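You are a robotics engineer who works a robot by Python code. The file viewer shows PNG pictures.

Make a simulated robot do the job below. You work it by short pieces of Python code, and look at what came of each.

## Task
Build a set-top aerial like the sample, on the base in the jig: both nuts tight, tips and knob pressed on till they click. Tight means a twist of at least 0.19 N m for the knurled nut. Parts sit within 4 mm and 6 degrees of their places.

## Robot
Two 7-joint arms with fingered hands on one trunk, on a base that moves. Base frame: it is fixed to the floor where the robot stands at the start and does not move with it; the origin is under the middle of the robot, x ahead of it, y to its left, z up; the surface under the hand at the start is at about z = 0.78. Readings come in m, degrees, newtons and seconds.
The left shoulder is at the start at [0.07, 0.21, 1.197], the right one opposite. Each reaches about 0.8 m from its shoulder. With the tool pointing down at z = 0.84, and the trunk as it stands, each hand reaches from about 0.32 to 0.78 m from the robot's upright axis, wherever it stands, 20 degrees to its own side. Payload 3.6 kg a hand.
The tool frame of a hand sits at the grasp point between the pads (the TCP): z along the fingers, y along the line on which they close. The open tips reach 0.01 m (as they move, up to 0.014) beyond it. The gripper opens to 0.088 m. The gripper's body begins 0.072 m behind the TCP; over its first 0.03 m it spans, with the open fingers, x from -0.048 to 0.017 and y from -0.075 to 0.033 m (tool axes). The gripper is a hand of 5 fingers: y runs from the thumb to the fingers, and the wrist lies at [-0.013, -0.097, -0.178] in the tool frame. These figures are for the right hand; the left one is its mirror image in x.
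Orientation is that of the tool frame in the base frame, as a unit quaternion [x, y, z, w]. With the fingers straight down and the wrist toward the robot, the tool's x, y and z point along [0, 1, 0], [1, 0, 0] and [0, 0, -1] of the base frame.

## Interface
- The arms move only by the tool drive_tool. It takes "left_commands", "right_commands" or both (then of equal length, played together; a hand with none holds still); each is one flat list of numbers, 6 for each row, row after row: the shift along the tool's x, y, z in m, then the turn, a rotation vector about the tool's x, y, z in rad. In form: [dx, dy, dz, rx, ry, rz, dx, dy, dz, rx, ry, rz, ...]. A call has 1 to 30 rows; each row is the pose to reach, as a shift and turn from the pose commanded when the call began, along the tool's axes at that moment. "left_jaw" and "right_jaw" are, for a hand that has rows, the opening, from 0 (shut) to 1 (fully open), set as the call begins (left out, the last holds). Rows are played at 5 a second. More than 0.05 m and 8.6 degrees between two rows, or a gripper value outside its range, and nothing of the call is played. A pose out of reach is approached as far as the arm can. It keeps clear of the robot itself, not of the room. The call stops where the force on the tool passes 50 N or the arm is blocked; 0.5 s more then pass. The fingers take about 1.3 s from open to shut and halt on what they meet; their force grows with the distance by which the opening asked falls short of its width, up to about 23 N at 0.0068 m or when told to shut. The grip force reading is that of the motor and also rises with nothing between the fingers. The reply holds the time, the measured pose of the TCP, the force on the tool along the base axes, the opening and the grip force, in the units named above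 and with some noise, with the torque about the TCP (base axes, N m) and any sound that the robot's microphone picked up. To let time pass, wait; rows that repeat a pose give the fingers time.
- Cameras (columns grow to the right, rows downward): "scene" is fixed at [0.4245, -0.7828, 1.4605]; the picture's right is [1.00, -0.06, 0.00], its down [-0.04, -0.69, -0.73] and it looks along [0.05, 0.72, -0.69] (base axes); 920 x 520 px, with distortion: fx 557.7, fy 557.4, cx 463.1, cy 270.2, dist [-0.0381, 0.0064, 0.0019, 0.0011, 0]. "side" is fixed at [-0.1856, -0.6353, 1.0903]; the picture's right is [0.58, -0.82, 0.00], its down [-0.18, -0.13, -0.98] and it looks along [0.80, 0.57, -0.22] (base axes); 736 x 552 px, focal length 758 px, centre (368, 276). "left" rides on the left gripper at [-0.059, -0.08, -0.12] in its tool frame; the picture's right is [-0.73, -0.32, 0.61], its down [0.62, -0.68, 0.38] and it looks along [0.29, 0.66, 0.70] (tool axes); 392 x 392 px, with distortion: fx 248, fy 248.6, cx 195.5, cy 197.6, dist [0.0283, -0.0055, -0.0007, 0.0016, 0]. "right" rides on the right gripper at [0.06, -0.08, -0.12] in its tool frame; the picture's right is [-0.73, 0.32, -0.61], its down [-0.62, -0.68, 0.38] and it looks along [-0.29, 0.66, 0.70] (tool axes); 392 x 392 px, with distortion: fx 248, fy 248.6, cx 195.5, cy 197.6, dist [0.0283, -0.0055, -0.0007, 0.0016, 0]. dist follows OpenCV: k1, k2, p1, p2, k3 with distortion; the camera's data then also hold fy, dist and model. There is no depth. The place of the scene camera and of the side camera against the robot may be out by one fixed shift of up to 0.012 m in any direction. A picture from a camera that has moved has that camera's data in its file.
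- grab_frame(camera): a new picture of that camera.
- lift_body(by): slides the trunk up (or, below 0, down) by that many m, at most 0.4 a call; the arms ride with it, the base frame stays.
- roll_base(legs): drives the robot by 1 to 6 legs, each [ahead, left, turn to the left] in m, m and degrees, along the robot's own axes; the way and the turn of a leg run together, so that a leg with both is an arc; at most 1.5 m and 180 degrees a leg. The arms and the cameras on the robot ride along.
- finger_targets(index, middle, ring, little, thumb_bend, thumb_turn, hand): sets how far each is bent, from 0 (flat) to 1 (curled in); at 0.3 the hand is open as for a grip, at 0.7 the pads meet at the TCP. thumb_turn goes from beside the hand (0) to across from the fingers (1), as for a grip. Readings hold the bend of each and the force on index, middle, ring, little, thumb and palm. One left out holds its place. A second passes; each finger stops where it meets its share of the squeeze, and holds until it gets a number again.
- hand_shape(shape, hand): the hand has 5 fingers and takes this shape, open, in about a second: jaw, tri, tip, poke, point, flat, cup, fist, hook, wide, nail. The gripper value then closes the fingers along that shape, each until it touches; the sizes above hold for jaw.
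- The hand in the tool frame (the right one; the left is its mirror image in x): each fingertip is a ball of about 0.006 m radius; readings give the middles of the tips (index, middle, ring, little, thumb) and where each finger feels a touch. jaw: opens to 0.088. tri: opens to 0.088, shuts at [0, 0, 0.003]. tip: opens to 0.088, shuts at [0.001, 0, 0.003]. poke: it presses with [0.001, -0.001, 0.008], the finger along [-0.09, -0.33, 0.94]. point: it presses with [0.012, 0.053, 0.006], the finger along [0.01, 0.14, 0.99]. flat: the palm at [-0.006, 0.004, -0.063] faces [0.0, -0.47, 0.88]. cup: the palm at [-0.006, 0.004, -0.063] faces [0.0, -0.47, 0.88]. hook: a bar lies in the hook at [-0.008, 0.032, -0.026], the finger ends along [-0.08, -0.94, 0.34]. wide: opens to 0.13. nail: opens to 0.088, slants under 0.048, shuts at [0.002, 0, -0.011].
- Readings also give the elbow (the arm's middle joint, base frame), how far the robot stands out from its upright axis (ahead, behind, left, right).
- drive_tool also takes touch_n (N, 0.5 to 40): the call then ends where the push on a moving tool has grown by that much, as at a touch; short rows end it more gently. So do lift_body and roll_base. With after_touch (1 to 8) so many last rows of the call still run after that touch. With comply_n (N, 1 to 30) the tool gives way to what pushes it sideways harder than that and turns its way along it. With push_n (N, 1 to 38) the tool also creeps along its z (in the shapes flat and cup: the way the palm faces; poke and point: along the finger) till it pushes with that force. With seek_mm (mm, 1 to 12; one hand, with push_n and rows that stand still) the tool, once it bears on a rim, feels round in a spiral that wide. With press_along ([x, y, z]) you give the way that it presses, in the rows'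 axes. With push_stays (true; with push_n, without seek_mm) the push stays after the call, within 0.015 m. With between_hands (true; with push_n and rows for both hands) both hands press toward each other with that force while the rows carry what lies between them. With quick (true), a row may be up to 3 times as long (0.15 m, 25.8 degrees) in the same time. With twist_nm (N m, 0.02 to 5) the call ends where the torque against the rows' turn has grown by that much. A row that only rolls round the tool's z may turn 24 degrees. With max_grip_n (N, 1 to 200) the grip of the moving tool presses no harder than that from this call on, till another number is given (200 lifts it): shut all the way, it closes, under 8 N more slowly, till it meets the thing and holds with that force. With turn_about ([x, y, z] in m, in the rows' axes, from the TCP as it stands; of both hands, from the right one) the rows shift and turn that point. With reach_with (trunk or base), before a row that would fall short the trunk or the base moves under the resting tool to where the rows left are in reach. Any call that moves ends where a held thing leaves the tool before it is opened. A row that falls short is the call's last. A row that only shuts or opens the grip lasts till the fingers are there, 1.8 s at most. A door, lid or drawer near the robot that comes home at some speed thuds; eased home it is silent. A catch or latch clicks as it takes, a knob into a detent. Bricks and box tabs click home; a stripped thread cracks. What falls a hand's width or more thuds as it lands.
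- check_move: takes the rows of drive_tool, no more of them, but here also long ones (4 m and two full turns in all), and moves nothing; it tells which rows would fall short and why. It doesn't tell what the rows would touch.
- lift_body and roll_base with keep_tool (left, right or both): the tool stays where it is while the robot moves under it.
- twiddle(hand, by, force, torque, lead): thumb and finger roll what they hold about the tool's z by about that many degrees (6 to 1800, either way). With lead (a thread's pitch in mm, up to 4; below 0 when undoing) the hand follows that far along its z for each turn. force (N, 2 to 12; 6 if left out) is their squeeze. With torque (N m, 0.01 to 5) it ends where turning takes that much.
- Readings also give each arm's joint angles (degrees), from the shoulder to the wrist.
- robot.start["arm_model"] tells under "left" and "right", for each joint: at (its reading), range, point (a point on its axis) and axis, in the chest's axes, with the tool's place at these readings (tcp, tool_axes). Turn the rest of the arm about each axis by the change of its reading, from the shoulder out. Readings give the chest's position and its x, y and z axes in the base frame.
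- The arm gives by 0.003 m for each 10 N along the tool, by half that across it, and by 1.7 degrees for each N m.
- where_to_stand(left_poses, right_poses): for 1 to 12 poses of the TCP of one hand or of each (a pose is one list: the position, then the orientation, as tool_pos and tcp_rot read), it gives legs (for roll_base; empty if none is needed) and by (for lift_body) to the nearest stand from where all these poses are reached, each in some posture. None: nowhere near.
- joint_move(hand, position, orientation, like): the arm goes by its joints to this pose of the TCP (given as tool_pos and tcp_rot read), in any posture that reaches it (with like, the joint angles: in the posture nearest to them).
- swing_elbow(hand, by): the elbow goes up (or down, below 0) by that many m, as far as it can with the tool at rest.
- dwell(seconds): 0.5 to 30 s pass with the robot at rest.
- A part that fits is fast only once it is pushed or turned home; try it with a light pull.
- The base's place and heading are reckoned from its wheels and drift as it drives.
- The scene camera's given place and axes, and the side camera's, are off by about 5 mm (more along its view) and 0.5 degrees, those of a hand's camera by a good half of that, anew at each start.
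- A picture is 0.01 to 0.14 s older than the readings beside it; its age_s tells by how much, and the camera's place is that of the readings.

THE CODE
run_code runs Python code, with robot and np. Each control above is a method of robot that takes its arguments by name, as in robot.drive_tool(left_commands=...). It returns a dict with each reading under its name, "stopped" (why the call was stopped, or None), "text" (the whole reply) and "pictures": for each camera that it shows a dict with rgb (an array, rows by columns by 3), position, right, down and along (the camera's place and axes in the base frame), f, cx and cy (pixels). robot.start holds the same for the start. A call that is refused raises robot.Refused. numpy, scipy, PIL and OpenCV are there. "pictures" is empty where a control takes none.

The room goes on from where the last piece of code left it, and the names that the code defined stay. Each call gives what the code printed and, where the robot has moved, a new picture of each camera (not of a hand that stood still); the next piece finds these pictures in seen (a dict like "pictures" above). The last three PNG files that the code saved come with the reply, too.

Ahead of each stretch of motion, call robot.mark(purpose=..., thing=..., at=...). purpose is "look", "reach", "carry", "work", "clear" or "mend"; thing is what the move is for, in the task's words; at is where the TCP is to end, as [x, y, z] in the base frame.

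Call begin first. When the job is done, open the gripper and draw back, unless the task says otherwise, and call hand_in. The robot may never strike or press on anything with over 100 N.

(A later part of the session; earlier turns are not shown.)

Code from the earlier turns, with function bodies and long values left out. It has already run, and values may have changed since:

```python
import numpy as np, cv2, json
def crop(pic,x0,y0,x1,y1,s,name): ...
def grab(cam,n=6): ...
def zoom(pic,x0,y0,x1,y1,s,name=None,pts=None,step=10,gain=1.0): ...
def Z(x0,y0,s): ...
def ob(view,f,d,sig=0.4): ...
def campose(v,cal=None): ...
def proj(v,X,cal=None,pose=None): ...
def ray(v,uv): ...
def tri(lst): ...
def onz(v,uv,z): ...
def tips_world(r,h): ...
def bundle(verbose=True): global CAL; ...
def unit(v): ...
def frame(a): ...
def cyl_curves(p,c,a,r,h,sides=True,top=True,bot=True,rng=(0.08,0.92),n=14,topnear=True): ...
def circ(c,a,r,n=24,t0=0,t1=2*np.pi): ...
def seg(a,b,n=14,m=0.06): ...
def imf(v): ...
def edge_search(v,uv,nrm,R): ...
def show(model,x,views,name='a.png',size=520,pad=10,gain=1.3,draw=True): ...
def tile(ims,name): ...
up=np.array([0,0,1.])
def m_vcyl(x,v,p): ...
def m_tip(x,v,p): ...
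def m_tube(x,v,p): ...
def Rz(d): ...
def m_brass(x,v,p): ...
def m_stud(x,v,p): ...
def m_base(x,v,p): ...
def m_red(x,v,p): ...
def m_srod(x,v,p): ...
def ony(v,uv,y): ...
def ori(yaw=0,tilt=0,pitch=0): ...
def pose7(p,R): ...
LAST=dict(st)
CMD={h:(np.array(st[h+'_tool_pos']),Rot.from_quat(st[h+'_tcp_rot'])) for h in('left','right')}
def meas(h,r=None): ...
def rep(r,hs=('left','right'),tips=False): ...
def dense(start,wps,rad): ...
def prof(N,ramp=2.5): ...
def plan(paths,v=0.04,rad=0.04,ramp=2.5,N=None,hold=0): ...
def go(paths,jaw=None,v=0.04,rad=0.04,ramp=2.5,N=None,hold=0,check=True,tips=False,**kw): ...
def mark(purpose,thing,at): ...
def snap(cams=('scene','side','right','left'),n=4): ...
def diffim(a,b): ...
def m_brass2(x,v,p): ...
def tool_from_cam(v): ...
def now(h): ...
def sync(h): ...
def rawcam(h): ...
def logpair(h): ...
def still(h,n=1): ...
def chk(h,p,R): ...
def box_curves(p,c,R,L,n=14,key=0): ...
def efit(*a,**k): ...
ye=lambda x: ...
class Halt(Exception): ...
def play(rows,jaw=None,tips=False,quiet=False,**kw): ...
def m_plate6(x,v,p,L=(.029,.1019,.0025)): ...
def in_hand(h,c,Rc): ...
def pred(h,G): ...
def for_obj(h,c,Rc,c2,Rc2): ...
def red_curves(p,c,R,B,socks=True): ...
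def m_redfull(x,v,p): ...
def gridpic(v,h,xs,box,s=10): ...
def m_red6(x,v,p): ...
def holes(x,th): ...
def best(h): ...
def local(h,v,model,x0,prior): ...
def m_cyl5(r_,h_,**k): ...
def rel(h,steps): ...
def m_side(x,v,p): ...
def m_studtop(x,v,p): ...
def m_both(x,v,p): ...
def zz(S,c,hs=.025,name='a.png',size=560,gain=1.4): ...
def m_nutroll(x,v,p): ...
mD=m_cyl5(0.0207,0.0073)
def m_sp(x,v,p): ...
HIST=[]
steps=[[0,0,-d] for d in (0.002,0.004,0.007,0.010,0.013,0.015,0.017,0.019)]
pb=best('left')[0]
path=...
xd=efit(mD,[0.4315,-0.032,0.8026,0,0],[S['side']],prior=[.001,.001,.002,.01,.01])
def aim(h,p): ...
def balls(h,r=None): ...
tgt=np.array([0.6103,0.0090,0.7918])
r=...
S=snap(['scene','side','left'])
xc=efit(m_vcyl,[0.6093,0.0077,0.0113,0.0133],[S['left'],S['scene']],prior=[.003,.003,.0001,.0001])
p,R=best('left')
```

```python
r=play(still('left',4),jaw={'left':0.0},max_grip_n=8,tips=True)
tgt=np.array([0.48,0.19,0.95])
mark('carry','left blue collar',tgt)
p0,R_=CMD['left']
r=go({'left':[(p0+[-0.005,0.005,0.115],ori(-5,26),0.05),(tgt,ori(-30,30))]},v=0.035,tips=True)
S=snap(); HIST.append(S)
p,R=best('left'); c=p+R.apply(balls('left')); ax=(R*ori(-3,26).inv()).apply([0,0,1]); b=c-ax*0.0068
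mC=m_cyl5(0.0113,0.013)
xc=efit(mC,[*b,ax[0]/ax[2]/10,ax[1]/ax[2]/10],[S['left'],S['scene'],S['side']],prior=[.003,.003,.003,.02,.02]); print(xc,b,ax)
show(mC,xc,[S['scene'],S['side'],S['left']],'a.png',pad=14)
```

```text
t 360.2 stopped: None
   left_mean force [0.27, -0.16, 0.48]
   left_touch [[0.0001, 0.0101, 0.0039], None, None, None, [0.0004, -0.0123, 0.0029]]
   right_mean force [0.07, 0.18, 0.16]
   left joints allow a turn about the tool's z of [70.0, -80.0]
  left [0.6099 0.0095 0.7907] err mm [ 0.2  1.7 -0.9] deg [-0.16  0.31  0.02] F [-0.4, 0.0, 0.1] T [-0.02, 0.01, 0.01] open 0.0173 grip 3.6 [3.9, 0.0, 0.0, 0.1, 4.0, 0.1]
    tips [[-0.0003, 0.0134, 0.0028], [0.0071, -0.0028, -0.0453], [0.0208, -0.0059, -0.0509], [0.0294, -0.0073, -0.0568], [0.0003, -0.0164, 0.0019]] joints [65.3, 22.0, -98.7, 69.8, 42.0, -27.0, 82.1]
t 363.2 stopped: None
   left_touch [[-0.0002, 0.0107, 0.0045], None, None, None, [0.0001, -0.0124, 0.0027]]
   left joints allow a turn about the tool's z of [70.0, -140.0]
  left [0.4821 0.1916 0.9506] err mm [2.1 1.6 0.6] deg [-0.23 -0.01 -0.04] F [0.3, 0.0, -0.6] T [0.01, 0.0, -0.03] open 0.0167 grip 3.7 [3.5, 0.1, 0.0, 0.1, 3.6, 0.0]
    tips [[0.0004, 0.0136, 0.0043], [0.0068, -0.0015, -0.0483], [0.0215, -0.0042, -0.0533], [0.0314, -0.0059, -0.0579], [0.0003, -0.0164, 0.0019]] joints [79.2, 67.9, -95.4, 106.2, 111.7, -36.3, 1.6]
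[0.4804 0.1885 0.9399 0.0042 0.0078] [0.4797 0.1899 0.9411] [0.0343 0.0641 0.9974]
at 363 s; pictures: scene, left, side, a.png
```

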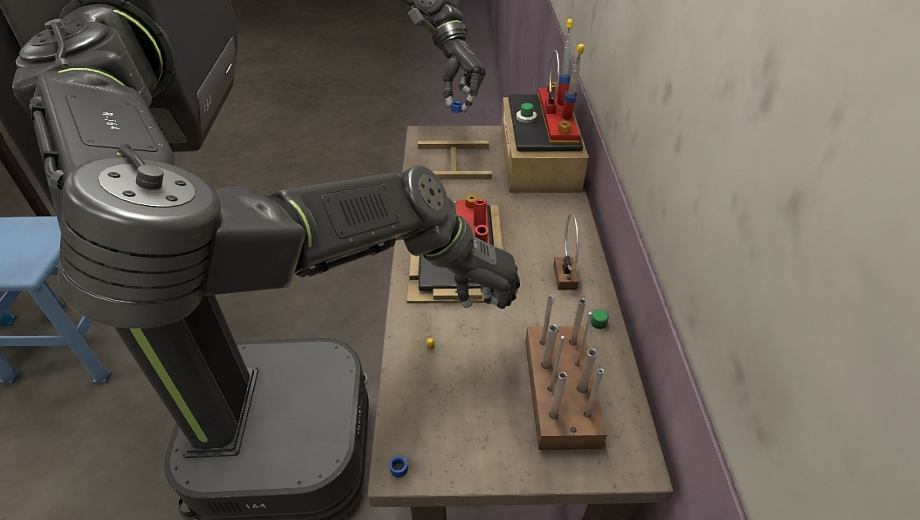

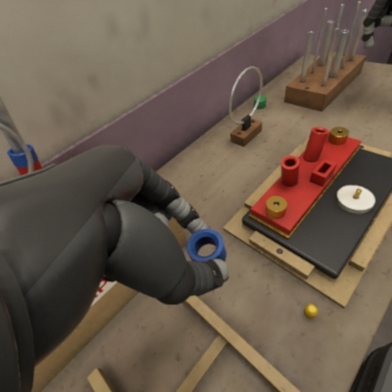

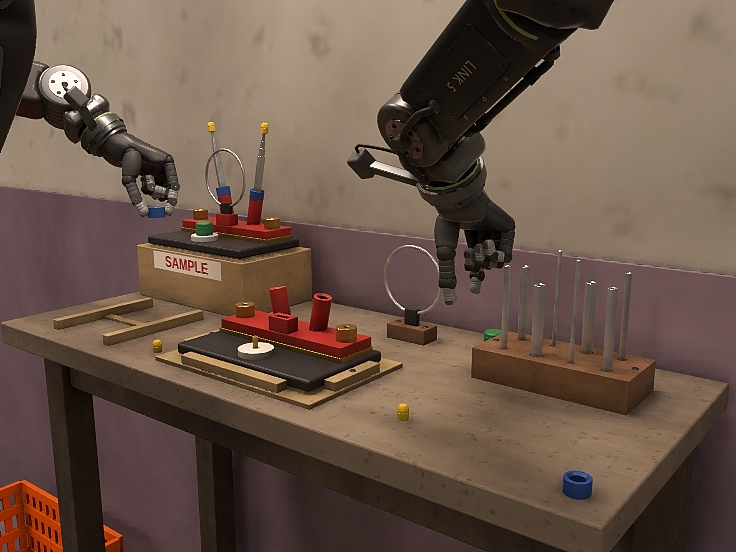

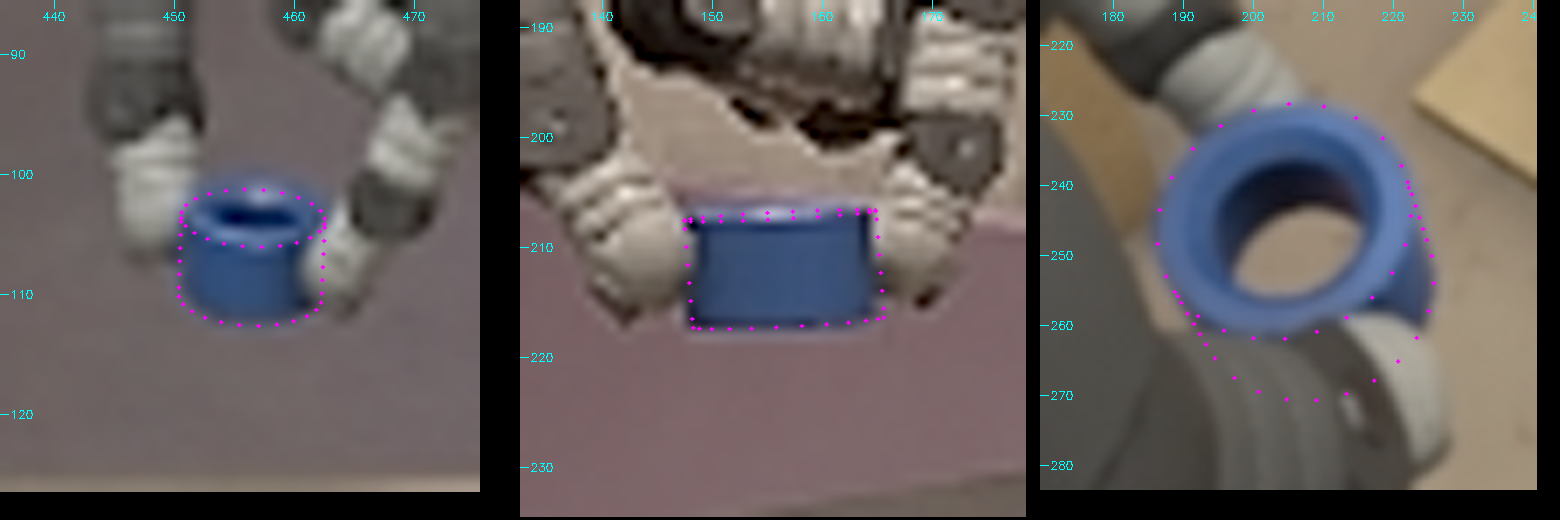

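```python
tgt=np.array([0.6845,-0.2145,0.806])
mark('reach','green knob',tgt)
print(CMD['right'][0],best('right')[0])
r=go({'right':[(np.array([0.51,-0.212,0.912]),ori(-3),0.03),(np.array([0.682,-0.212,0.895]),ori(-6),0.05),(aim('right',tgt),ori(-6))]},jaw={'right':0.042},v=0.035,tips=True)
S=snap(); HIST.append(S)
xk=efit(m_vcyl,[0.6838,-0.2145,0.0129,0.0167],[S['right'],S['scene']],prior=[.003,.003,.0003,.0005]); p,R=best('right'); print('knob',xk,now('right')[0],p,'balls',p+R.apply(balls('right')))
show(m_vcyl,xk,[S['scene'],S['right']],'a.png',pad=20)
```

```text
[ 0.5  -0.27  0.9 ] [ 0.4967 -0.2684  0.8988]
t 366.6 stopped: None
   left_touch [[-0.0001, 0.0106, 0.0035], None, None, None, [0.0002, -0.0121, 0.0027]]
   right joints allow a turn about the tool's z of [50.0, -10.0]
  right [ 0.6868 -0.217   0.8065] err mm [-1.  -0.9 -0.7] deg [ 0.25  0.07 -0.49] F [0.7, 0.3, 0.0] T [0.0, -0.02, -0.01] open 0.0423 grip 0.1 [0.0, 0.1, 0.1, 0.0, 0.0, 0.0]
    tips [[-0.0001, 0.0276, 0.0031], [-0.0079, -0.0023, -0.0399], [-0.0209, -0.0061, -0.0454], [-0.0312, -0.0066, -0.0519], [0.0001, -0.0281, 0.0019]] joints [78.9, 25.1, -116.2, 54.4, -118.4, 33.6, -116.7]
knob [ 0.6833 -0.2149  0.0132  0.0164] [ 0.6864 -0.2165  0.8071] [ 0.6866 -0.2168  0.8068] balls [ 0.6863 -0.2167  0.8043]
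at 367 s; pictures: scene, right, side, a.png
```

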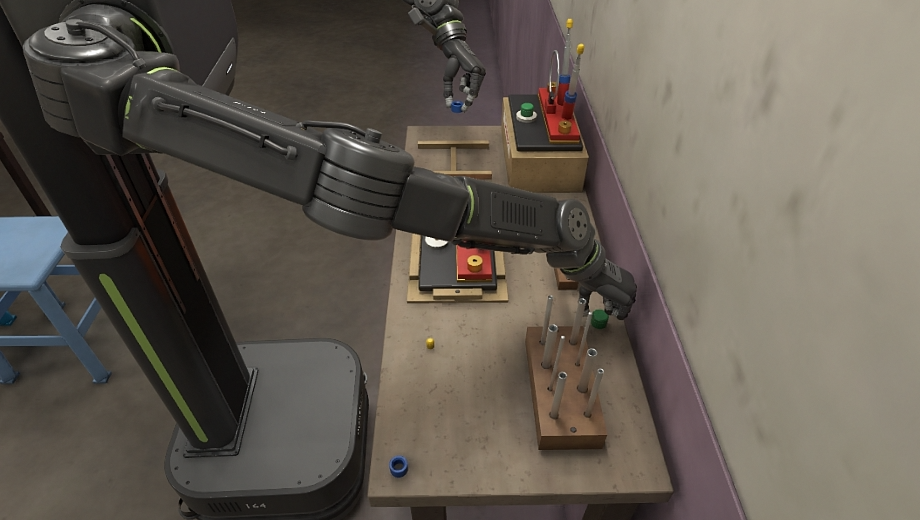

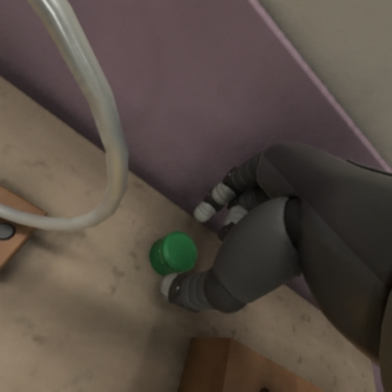

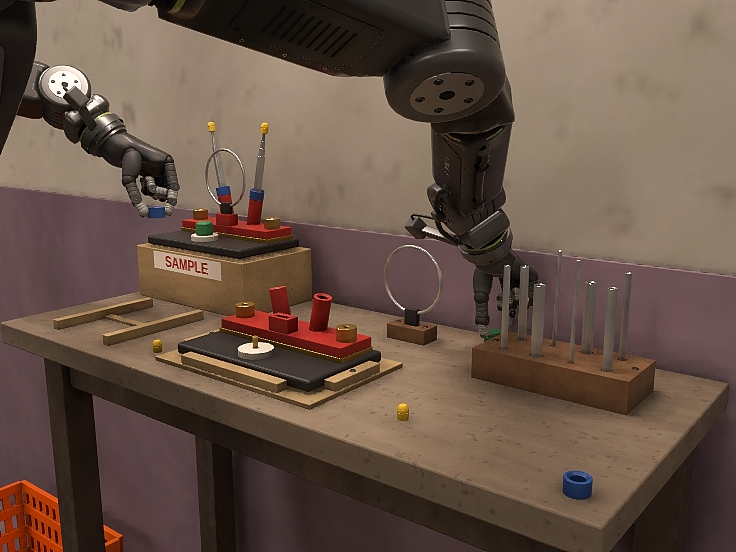

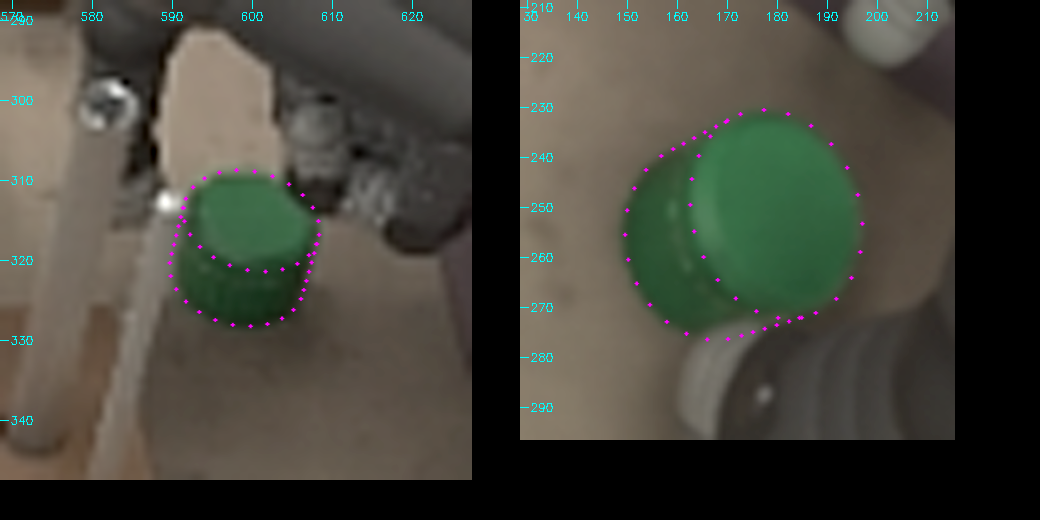

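```python
mark('reach','green knob',[0.6836,-0.215,0.7925])
r=play(rel('right',[[-0.0015,0.001,-0.003],[-0.003,0.0018,-0.009],[-0.003,0.0018,-0.0143]]),tips=True)
S=snap(['scene','right']); HIST.append(S)
xk=efit(m_vcyl,[0.6835,-0.2147,0.013,0.0165],[S['right']],prior=[.003,.003,.0001,.0001]); p,R=now('right'); print('knob',xk,'balls',p+R.apply(balls('right')),best('right')[0])
d=xk[:2]-(p+R.apply(balls('right')))[:2]; print(d)
show(m_vcyl,xk,[S['scene'],S['right']],'a.png',pad=20)
```

```text
t 367.6 stopped: None
   left_touch [[0.0008, 0.01, 0.0041], None, None, None, [-0.0009, -0.0121, 0.0033]]
   right joints allow a turn about the tool's z of [50.0, -10.0]
  right [ 0.6819 -0.2132  0.7943] err mm [-2.9  1.1  1.4] deg [ 0.25  0.07 -0.49] F [0.0, -0.7, 0.2] T [-0.02, -0.06, 0.0] open 0.0423 grip 0.1 [0.0, 0.0, 0.0, 0.0, 0.0, 0.0]
    tips [[-0.0001, 0.0276, 0.0031], [-0.0079, -0.0023, -0.0399], [-0.0209, -0.0061, -0.0454], [-0.0312, -0.0066, -0.0519], [0.0001, -0.0281, 0.0019]] joints [77.6, 24.6, -116.4, 54.2, -120.5, 32.9, -114.5]
knob [ 0.6824 -0.2144  0.0129  0.0174] balls [ 0.6812 -0.214   0.7914] [ 0.6817 -0.2136  0.7941]
[ 0.0013 -0.0004]
at 368 s; pictures: scene, right, side, a.png
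```

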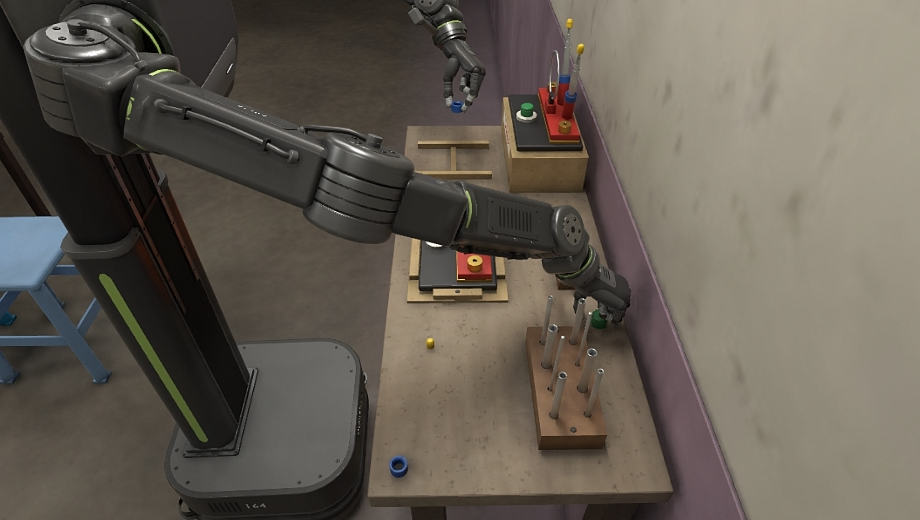

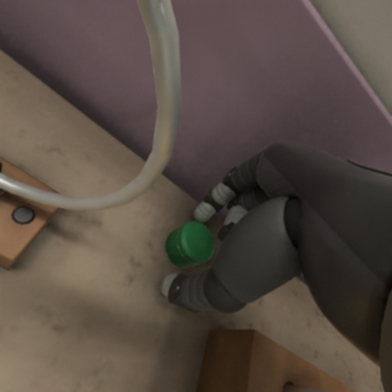

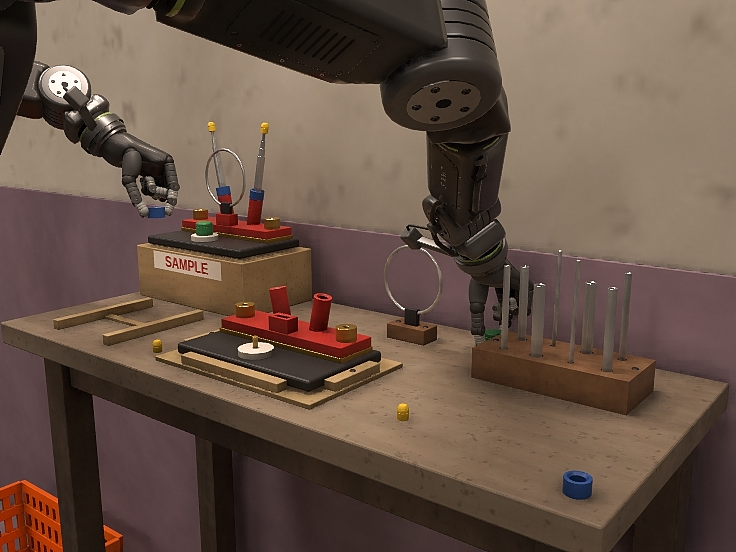

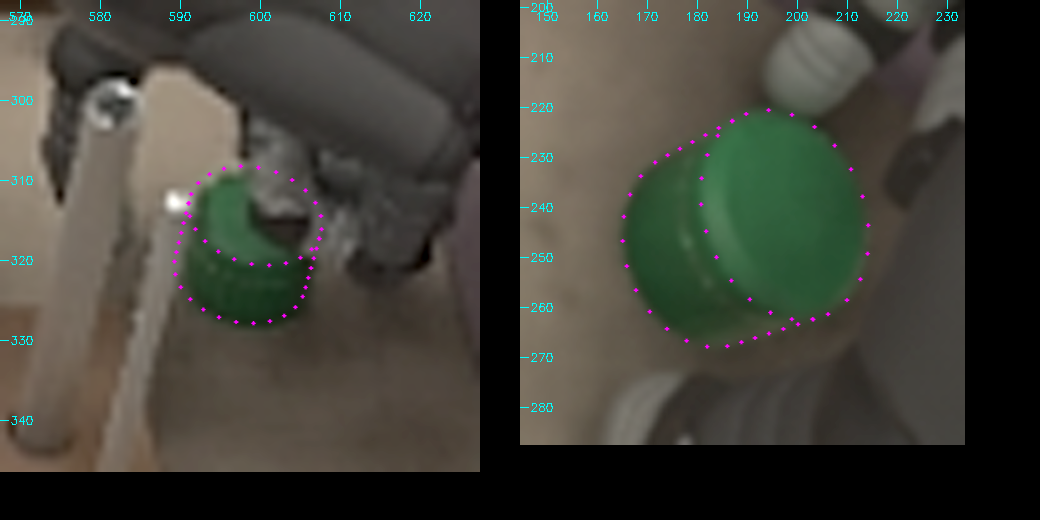

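```python
r=play(rel('right',[[0.001,-0.0005,-0.001]]*6),jaw={'right':0.0},max_grip_n=12,tips=True)
p,R=best('right'); print(p)
tgt=np.array([0.4322,-0.032,0.846])
mark('carry','green knob',tgt)
p0,R_=CMD['right']
r=go({'right':[(p0+[-0.002,0.003,0.095],ori(-6),0.05),(np.array([0.55,-0.20,0.90]),ori(5),0.06),(np.array([0.434,-0.036,0.895]),ori(42),0.03),(tgt,ori(45))]},v=0.035,tips=True)
S=snap(); HIST.append(S)
p,R=best('right'); c=p+R.apply(balls('right'))
mK=m_cyl5(0.013,0.0168)
xk=efit(mK,[c[0],c[1],c[2]-0.0098,0,0],[S['right'],S['side'],S['left']],prior=[.003,.003,.003,.01,.01]); print('knob',xk,c,p)
show(mK,xk,[S['side'],S['left'],S['right']],'a.png',pad=16)
def m_sp2(x,v,p): return cyl_curves(p,np.array([x[0],x[1],0.810]),up,x[2],x[3],n=8,bot=True)
xs=efit(m_sp2,[0.432,-0.032,0.00275,0.0135],[S['left'],S['side'],S['right']],prior=[.002,.002,.0003,.001]); print('spindle',xs)
show(m_sp2,xs,[S['side'],S['left'],S['right']],'b.png',pad=10)
```

```text
t 369.4 stopped: None
   left_mean force [-0.02, -0.21, 0.06]
   left_touch [[0.0005, 0.0097, 0.0037], None, None, None, [-0.0007, -0.0121, 0.002]]
   right_mean force [-0.01, -0.01, 0.15]
   right_touch [[-0.0004, 0.0097, 0.003], None, None, None, [0.0002, -0.0133, 0.0016]]
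   right joints allow a turn about the tool's z of [50.0, -10.0]
  right [ 0.6826 -0.2126  0.7932] err mm [-3.2  2.2  1.3] deg [ 0.25  0.07 -0.49] F [-0.2, 0.3, 0.0] T [0.02, -0.02, -0.02] open 0.0217 grip 12.1 [9.9, 0.0, 0.0, 0.0, 9.7, 0.1]
    tips [[0.0003, 0.0147, 0.0035], [-0.0075, -0.0025, -0.0445], [-0.021, -0.0053, -0.0508], [-0.0291, -0.0071, -0.0546], [-0.0003, -0.0172, 0.0022]] joints [77.2, 24.1, -116.3, 53.1, -119.9, 32.6, -115.2]
[ 0.6824 -0.2132  0.7932]
t 373.4 stopped: None
   left_touch [[-0.0009, 0.0107, 0.0038], None, None, None, [-0.001, -0.0116, 0.0031]]
   right_touch [[0.0003, 0.0118, 0.0023], None, None, None, [0.0, -0.0117, 0.0017]]
   right joints allow a turn about the tool's z of [360.0, -30.0]
  right [ 0.4308 -0.0295  0.8475] err mm [-1.4  2.5  1.5] deg [ 0.32 -0.13 -0.65] F [-0.4, 0.1, 0.0] T [0.0, 0.02, 0.02] open 0.0215 grip 12.5 [10.3, 0.0, 0.1, 0.0, 10.4, 0.0]
    tips [[0.0003, 0.0147, 0.0035], [-0.0066, -0.0022, -0.0493], [-0.0216, -0.0049, -0.0553], [-0.0301, -0.0051, -0.0597], [0.0004, -0.0154, 0.0021]] joints [85.2, 34.5, -119.8, 117.6, -149.6, 42.1, -110.7]
knob [ 0.4315 -0.0299  0.8365  0.0019 -0.0045] [ 0.4305 -0.0291  0.8448] [ 0.4309 -0.0291  0.8476]
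spindle [ 0.4317 -0.0313  0.0035  0.0132]
at 373 s; pictures: scene, right, side, a.png, b.png
```

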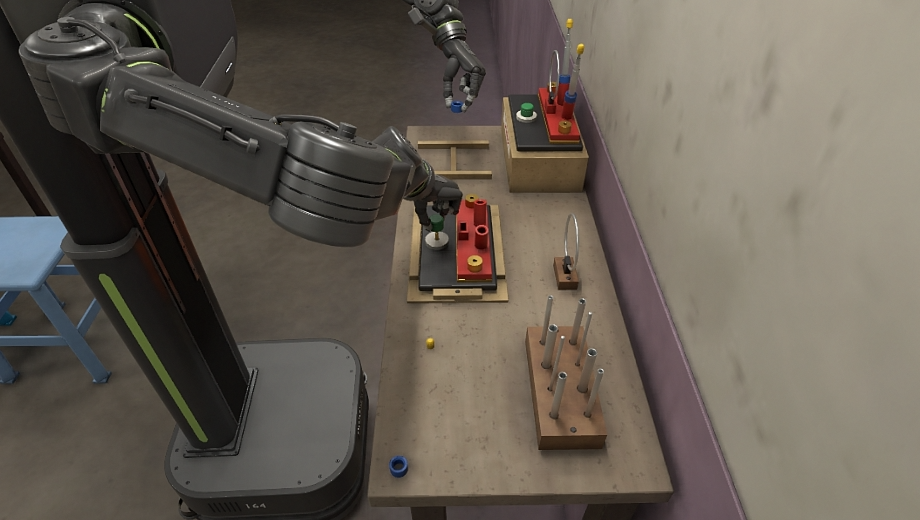

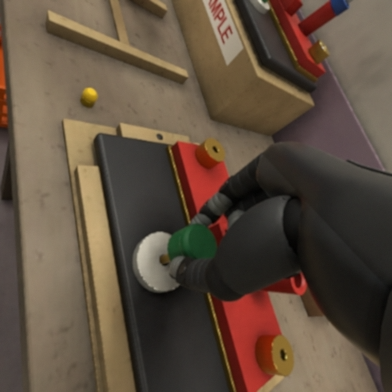

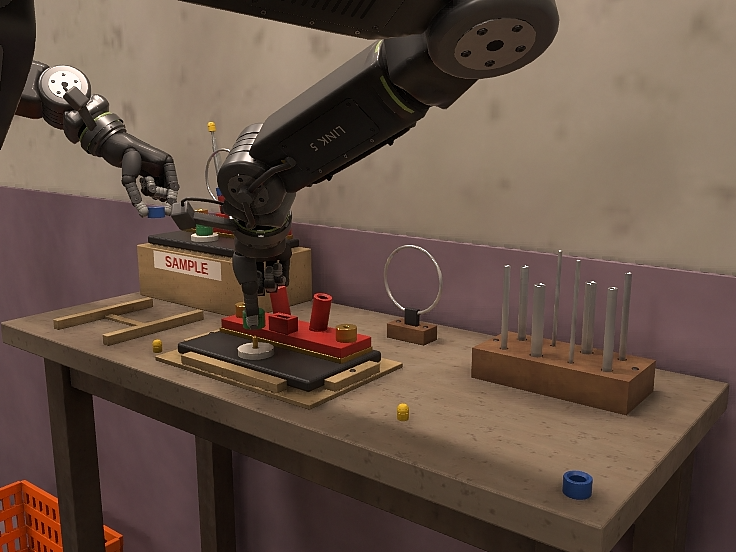

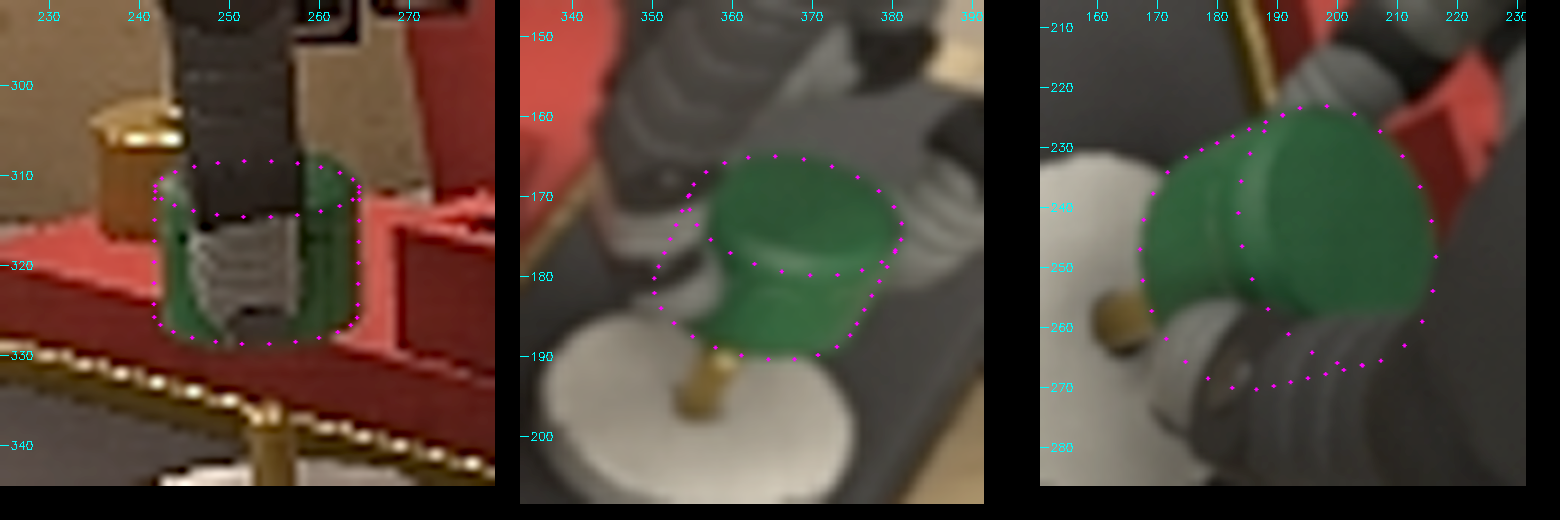

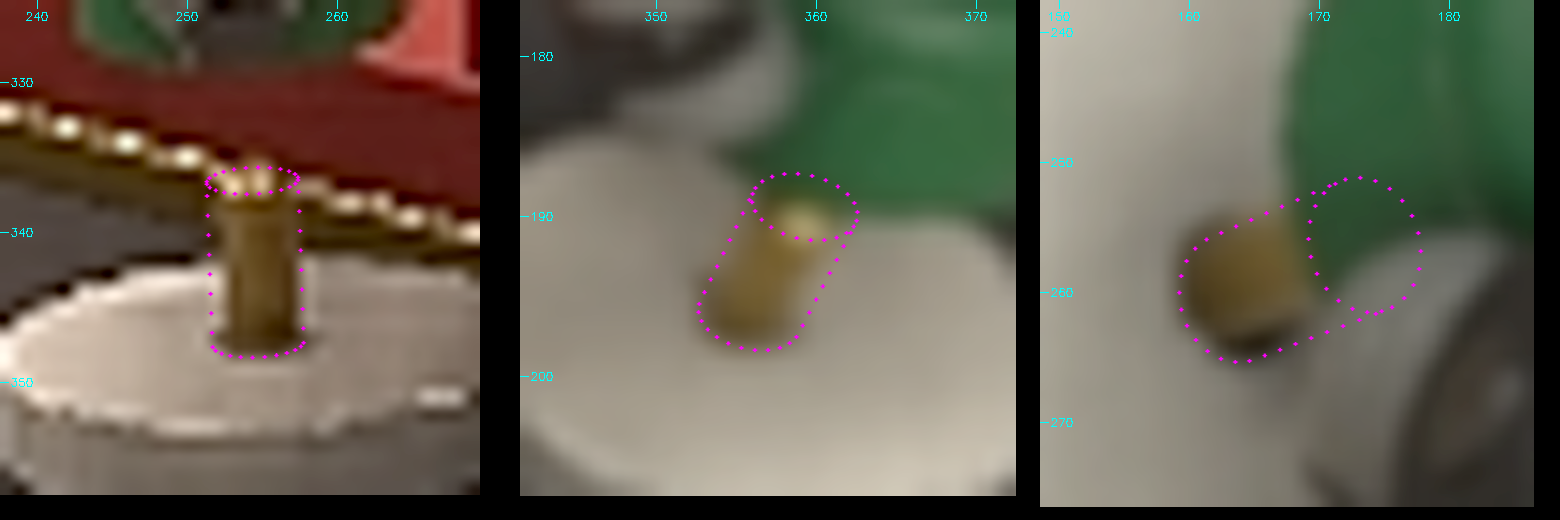

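```python
V=[S['scene'],S['side'],S['left'],S['right']]
xk=efit(mK,xk,V,prior=[.003,.003,.003,.003,.003]); xs=efit(m_sp2,[0.432,-0.032,0.003,0.0135],V,prior=[.002,.002,.0001,.001]); print(xk,xs)
d=xs[:2]-xk[:2]; print(d)
mark('carry','green knob',[0.4312,-0.031,0.837])
r=play(rel('right',[[d[0]*.6,d[1]*.6,-0.003],[d[0],d[1],-0.008],[d[0],d[1],-0.0105]]),tips=True)
S=snap(); HIST.append(S); V=[S['scene'],S['side'],S['left'],S['right']]
xk=efit(mK,xk+[d[0],d[1],-0.0105,0,0],V,prior=[.003,.003,.003,.003,.003]); print(xk,best('right')[0])
show(mK,xk,V,'a.png',pad=16,size=400)
```

```text
[ 0.4318 -0.0298  0.8364  0.0012 -0.0048] [ 0.4321 -0.0314  0.0034  0.0132]
[ 0.0003 -0.0016]
t 374.3 stopped: None
   left_touch [[-0.0013, 0.0098, 0.0035], None, None, None, [-0.001, -0.0127, 0.0024]]
   right_touch [[-0.0002, 0.0126, 0.0039], None, None, None, [-0.0005, -0.0124, 0.0019]]
   right joints allow a turn about the tool's z of [360.0, -30.0]
  right [ 0.4299 -0.0304  0.838 ] err mm [-2.6  3.2  2.5] deg [ 0.32 -0.13 -0.65] F [-0.4, 0.1, -0.1] T [0.0, -0.01, 0.02] open 0.0215 grip 12.4 [10.3, 0.1, 0.0, 0.1, 10.3, 0.0]
    tips [[0.0003, 0.0147, 0.0035], [-0.0066, -0.0022, -0.0493], [-0.0216, -0.0049, -0.0553], [-0.0301, -0.0051, -0.0597], [0.0004, -0.0154, 0.0021]] joints [83.5, 34.5, -119.9, 116.6, -151.3, 41.7, -110.4]
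[ 0.4307 -0.0318  0.8259  0.0001 -0.0029] [ 0.43   -0.0305  0.8377]
at 374 s; pictures: scene, right, side, a.png
```

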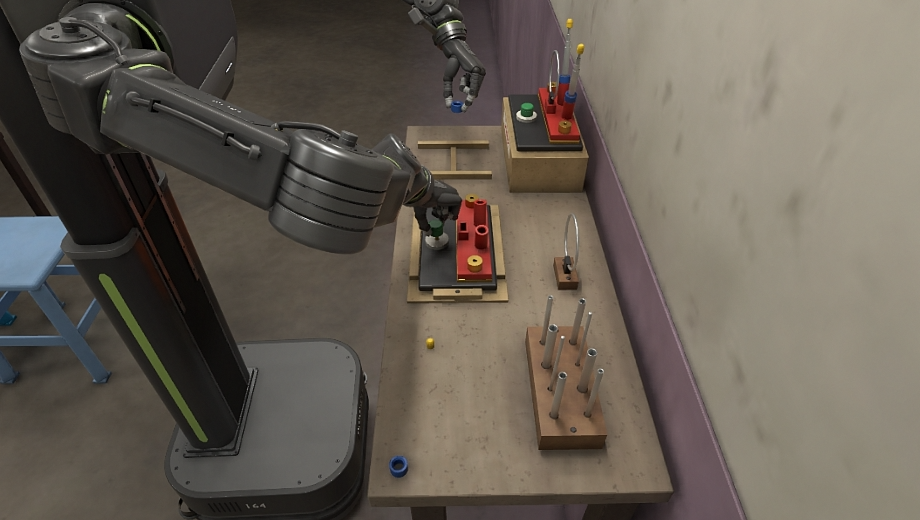

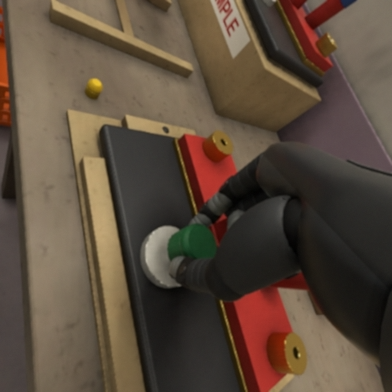

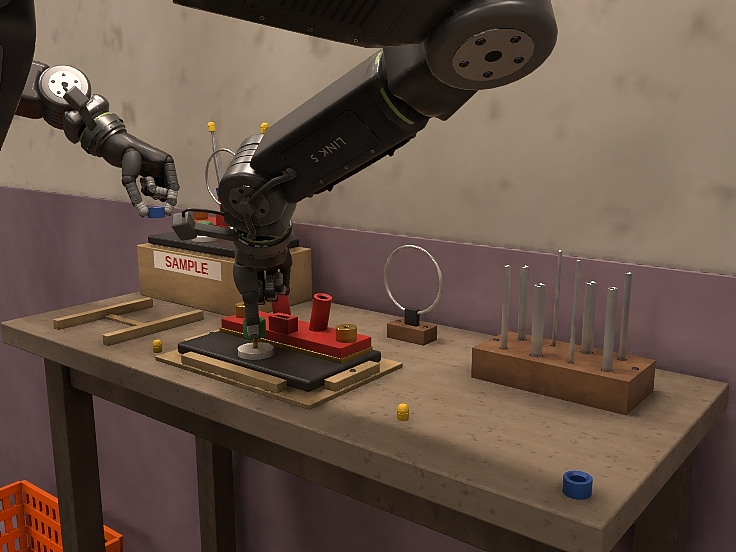

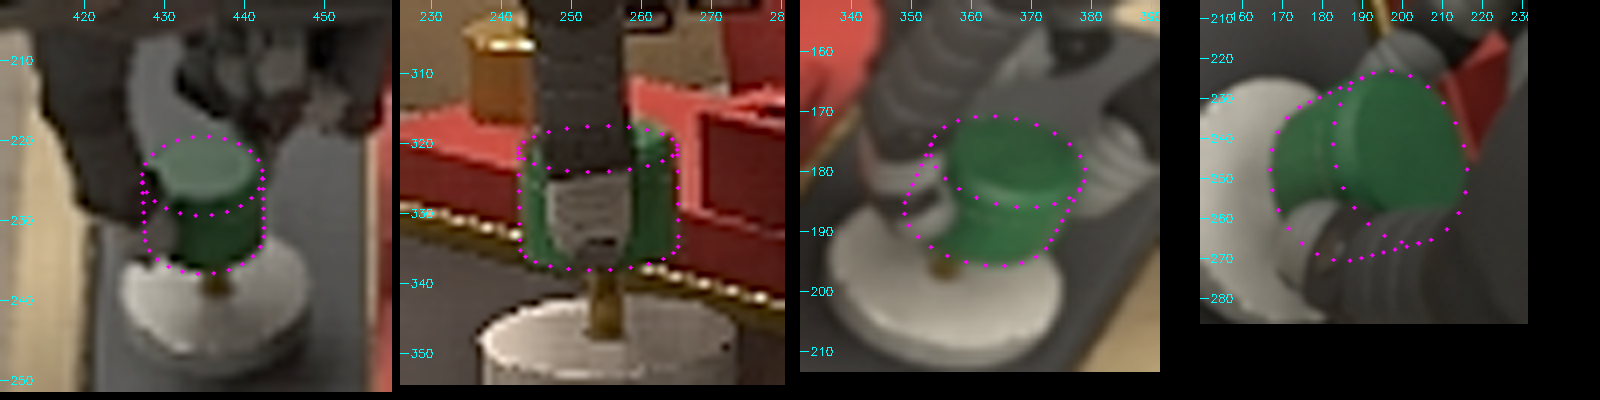

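```python
mark('carry','green knob',[0.4315,-0.0305,0.823])
steps=[[0.0012,0,0],[0.0018,0.0001,-0.0005]]+[[0.0018,0.0001,-d] for d in (0.0015,0.003,0.0045,0.006,0.008,0.010,0.012,0.0135,0.015,0.015)]
r=play(rel('right',steps),touch_n=3,tips=True)
S=snap(); HIST.append(S); V=[S['scene'],S['side'],S['left'],S['right']]
p=best('right')[0]
xk=efit(mK,[p[0]+0.0007,p[1]-0.0012,p[2]-0.0117,0,0],V,prior=[.003,.003,.003,.005,.005]); print(xk,p)
show(mK,xk,V,'a.png',pad=16,size=400)
```

```text
t 376.2 stopped: stopped in row 7 (right hand): the force on the tool changed by as much as was asked; the commanded pose now lies on the row's line, as far along as the tool got
   left_touch [[-0.001, 0.0107, 0.0043], None, None, None, [-0.0008, -0.0121, 0.0035]]
   right_touch [[-0.0004, 0.0119, 0.0025], None, None, None, [0.0007, -0.0117, 0.0025]]
   right joints allow a turn about the tool's z of [360.0, -30.0]
   stopped in row 7 (right hand) the force on the tool changed by as much as was asked; the commanded pose now lies on the row's line, as far along as the tool got
  right [ 0.4331 -0.032   0.8347] err mm [-1.2  1.5 14.2] deg [ 0.32 -0.13 -0.65] F [-1.1, 1.0, 0.6] T [0.0, 0.0, 0.02] open 0.0215 grip 11.6 [11.0, 0.0, 0.1, 0.0, 10.3, 0.1]
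    tips [[0.0003, 0.0147, 0.0035], [-0.0066, -0.0022, -0.0493], [-0.0216, -0.0049, -0.0553], [-0.0301, -0.0051, -0.0597], [0.0004, -0.0154, 0.0021]] joints [83.2, 34.5, -119.9, 115.8, -151.3, 41.1, -110.7]
[ 0.434  -0.0322  0.8231 -0.0072 -0.0051] [ 0.4329 -0.0318  0.835 ]
at 376 s; pictures: scene, side, a.png
```

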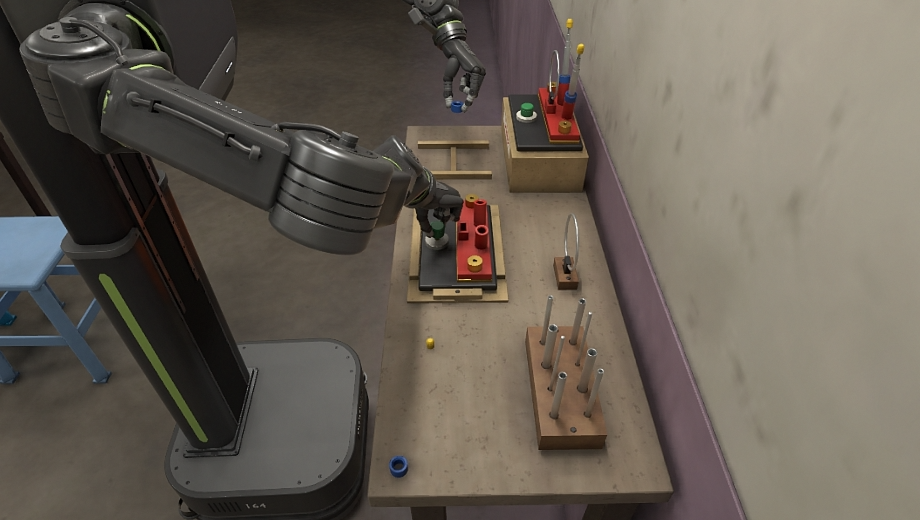

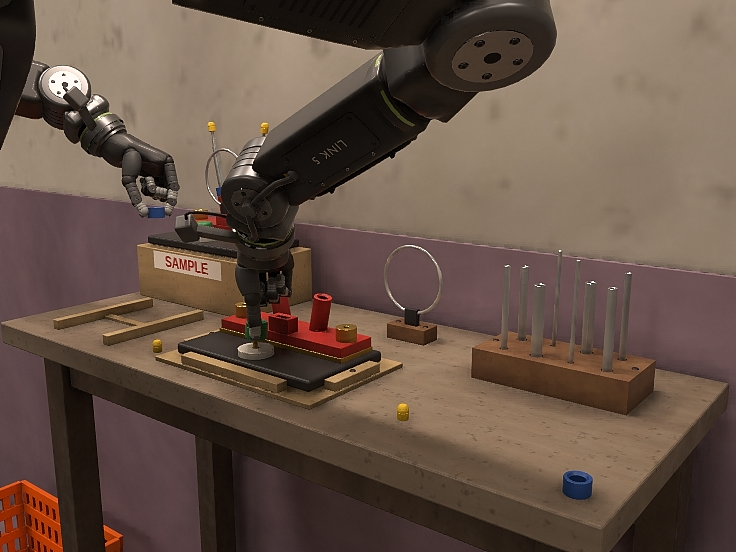

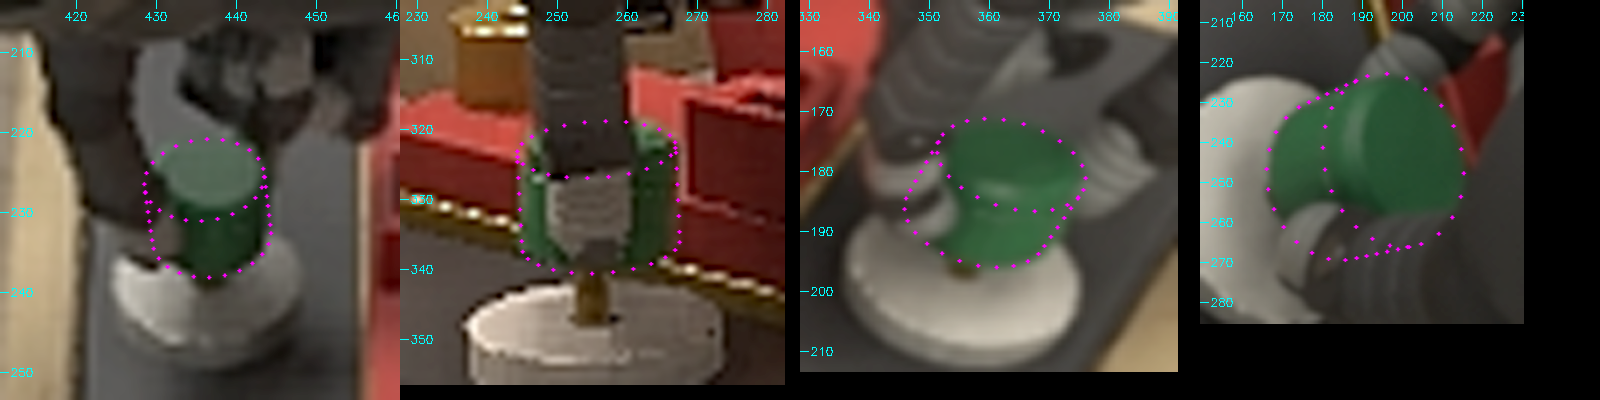

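```python
r=play(rel('right',[[-0.0004,0.0003,0]]+[[-0.0008,0.0006,0]]*6),push_n=4,tips=True)
S=snap(); HIST.append(S); V=[S['scene'],S['side'],S['left'],S['right']]
p=best('right')[0]
xk=efit(mK,[p[0]+0.0007,p[1]-0.0008,p[2]-0.0117,0,0],V,prior=[.003,.003,.003,.005,.005]); print(xk,p)
show(mK,xk,V,'a.png',pad=16,size=400)
```

```text
t 377.8 stopped: None
   left_mean force [0.04, -0.08, -0.08]
   left_touch [[-0.0015, 0.0097, 0.0038], None, None, None, [-0.0004, -0.012, 0.003]]
   right_mean force [0.68, 1.22, 3.51]
   right_touch [[0.0, 0.0122, 0.0035], None, None, None, [-0.0007, -0.012, 0.0022]]
   right joints allow a turn about the tool's z of [360.0, -30.0]
  right [ 0.4317 -0.0303  0.8348] err mm [-0.6  1.1  0.1] deg [ 0.11 -0.04 -0.15] F [1.3, 1.8, 3.7] T [-0.01, -0.01, 0.02] open 0.0215 grip 12.4 [11.7, 0.1, 0.0, 0.0, 10.5, 0.0]
    tips [[0.0003, 0.0147, 0.0035], [-0.0066, -0.0022, -0.0493], [-0.0216, -0.0049, -0.0553], [-0.0301, -0.0051, -0.0597], [0.0004, -0.0154, 0.0021]] joints [83.0, 34.4, -119.8, 115.8, -151.6, 41.2, -110.6]
[ 0.4327 -0.0311  0.8225 -0.0096 -0.0008] [ 0.4311 -0.0304  0.8346]
at 378 s; pictures: scene, side, a.png
```

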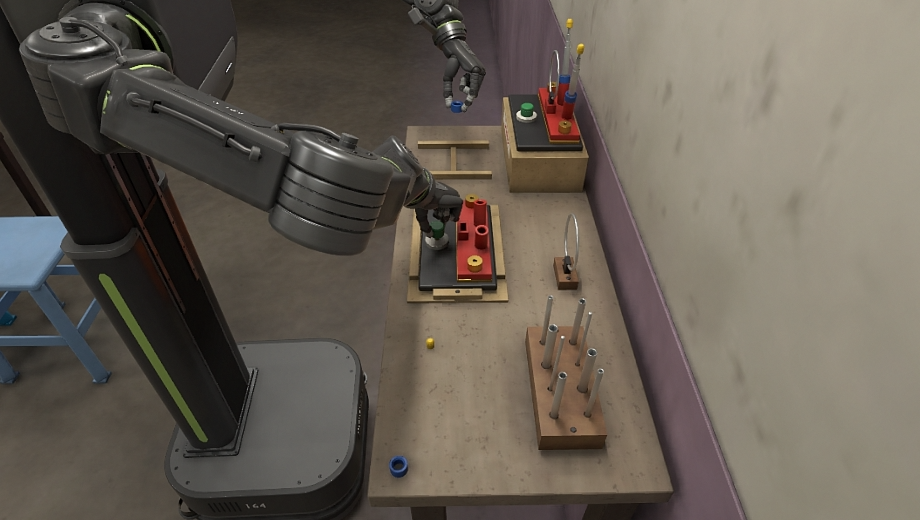

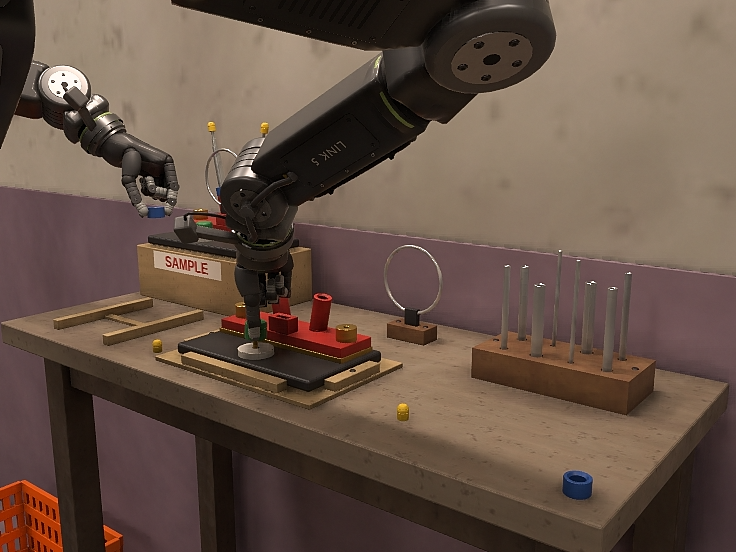

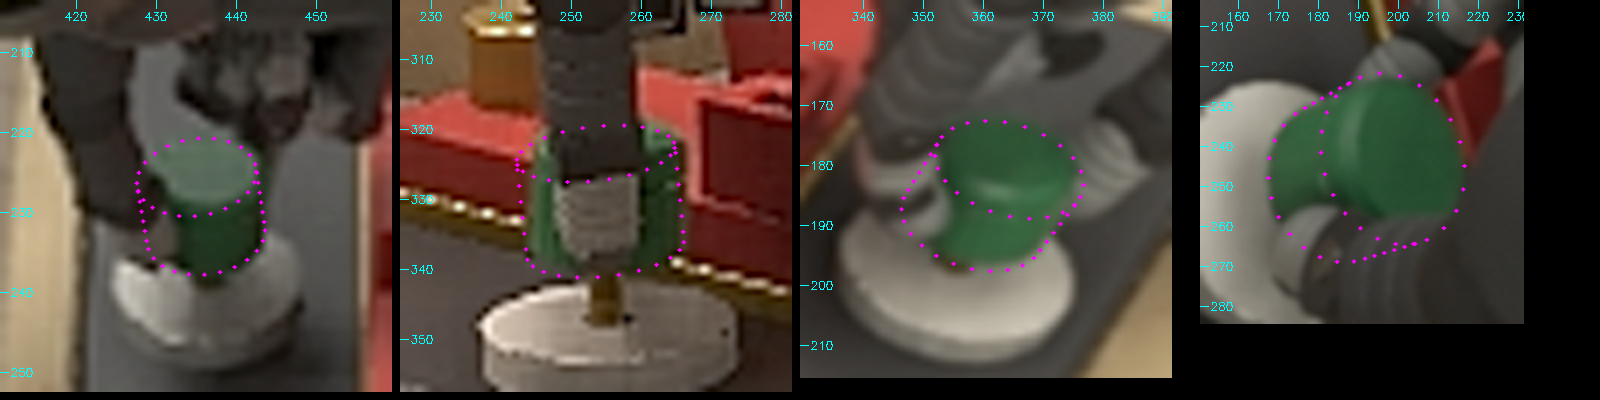

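```python
mark('work','green knob',[0.4317,-0.0305,0.822])
r=play(still('right',3),jaw={'right':0.0},max_grip_n=20,tips=True)
r=play(still('right',3),push_n=18,seek_mm=2,tips=True)
print([l for l in r['text'].split('\n') if not l.startswith(('left_','right_'))])
S=snap(); HIST.append(S); V=[S['scene'],S['side'],S['left'],S['right']]
p=best('right')[0]
xk=efit(mK,[p[0]+0.0007,p[1]-0.0008,p[2]-0.0117,0,0],V,prior=[.003,.003,.003,.002,.002]); print(xk,p)
show(mK,xk,V,'a.png',pad=16,size=400)
```

```text
t 379.6 stopped: None
   left_mean force [-0.24, -0.3, -0.08]
   left_touch [[-0.0004, 0.0098, 0.0032], None, None, None, [-0.0006, -0.0127, 0.0016]]
   right_mean force [-0.2, 1.23, 1.25]
   right_touch [[0.0015, 0.0139, 0.0021], None, None, None, [-0.0001, -0.0115, 0.0025]]
   right joints allow a turn about the tool's z of [360.0, -30.0]
  right [ 0.4319 -0.0314  0.8322] err mm [ 0.2 -1.1 -2.6] deg [-0.06  0.15  0.15] F [0.3, 2.1, 0.4] T [0.05, 0.02, -0.05] open 0.0196 grip 20.2 [19.3, 0.1, 0.0, 0.1, 18.5, 0.0]
    tips [[0.0009, 0.0144, 0.0025], [-0.0066, -0.0022, -0.0493], [-0.021, -0.0038, -0.0547], [-0.0301, -0.0051, -0.0597], [0.001, -0.015, 0.0023]] joints [82.8, 34.5, -119.9, 115.6, -151.8, 41.0, -110.6]
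t 382.6 stopped: stopped in row 3 (right hand): it sank and bears again, or is held from two sides; the commanded pose is now the measured one
   left_mean force [0.05, -0.16, 0.07]
   left_touch [[0.0002, 0.0099, 0.0041], None, None, None, [-0.0004, -0.0118, 0.0019]]
   right_mean force [-1.18, 0.89, 6.14]
   right_touch [[0.0007, 0.0123, 0.003], None, None, None, [0.0012, -0.0124, 0.0021]]
   right joints allow a turn about the tool's z of [360.0, -30.0]
   the right tool went since the first touch [0.0002, 0.0008, -0.0015]
   heard snap
   stopped in row 3 (right hand) it sank and bears again, or is held from two sides; the commanded pose is now the measured one
  right [ 0.4321 -0.0308  0.8214] err mm [  0.4  -0.5 -13.4] deg [ 0.02 -0.26  0.4 ] F [-3.6, -1.4, 7.6] T [0.01, 0.01, -0.01] open 0.0197 grip 19.4 [18.4, 0.0, 0.0, 0.0, 21.3, 0.0]
    tips [[0.0009, 0.0144, 0.0025], [-0.0066, -0.0022, -0.0493], [-0.021, -0.0038, -0.0547], [-0.0301, -0.0051, -0.0597], [0.0005, -0.0154, 0.0025]] joints [80.7, 34.1, -119.6, 114.0, -153.8, 40.4, -110.4]
['time_s: 382.6', "right joints allow a turn about the tool's z of: [360.0, -30.0]", 'the right tool went since the first touch: [0.0002, 0.0008, -0.0015]', 'trunk travel left (down, up): [-0.737, 0.203]', 'robot x, y, heading: [-0.0004, 0.0036, -0.3]', 'stands out: [0.542, 0.267, 0.551, 0.433]', 'chest position: [0.0014, 0.0008, 1.2018]', 'chest axes: [[1.0, 0.0, -0.0017], [0.0, 1.0, -0.0005], [0.0017, 0.0005, 1.0]]', 'heard: snap', 'stopped in row 3 (right hand): it sank and bears again, or is held from two sides; the commanded pose is now the measured one']
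[ 0.4323 -0.0303  0.811   0.0004 -0.0033] [ 0.4323 -0.0304  0.8211]
at 383 s; pictures: scene, right, side, a.png
```

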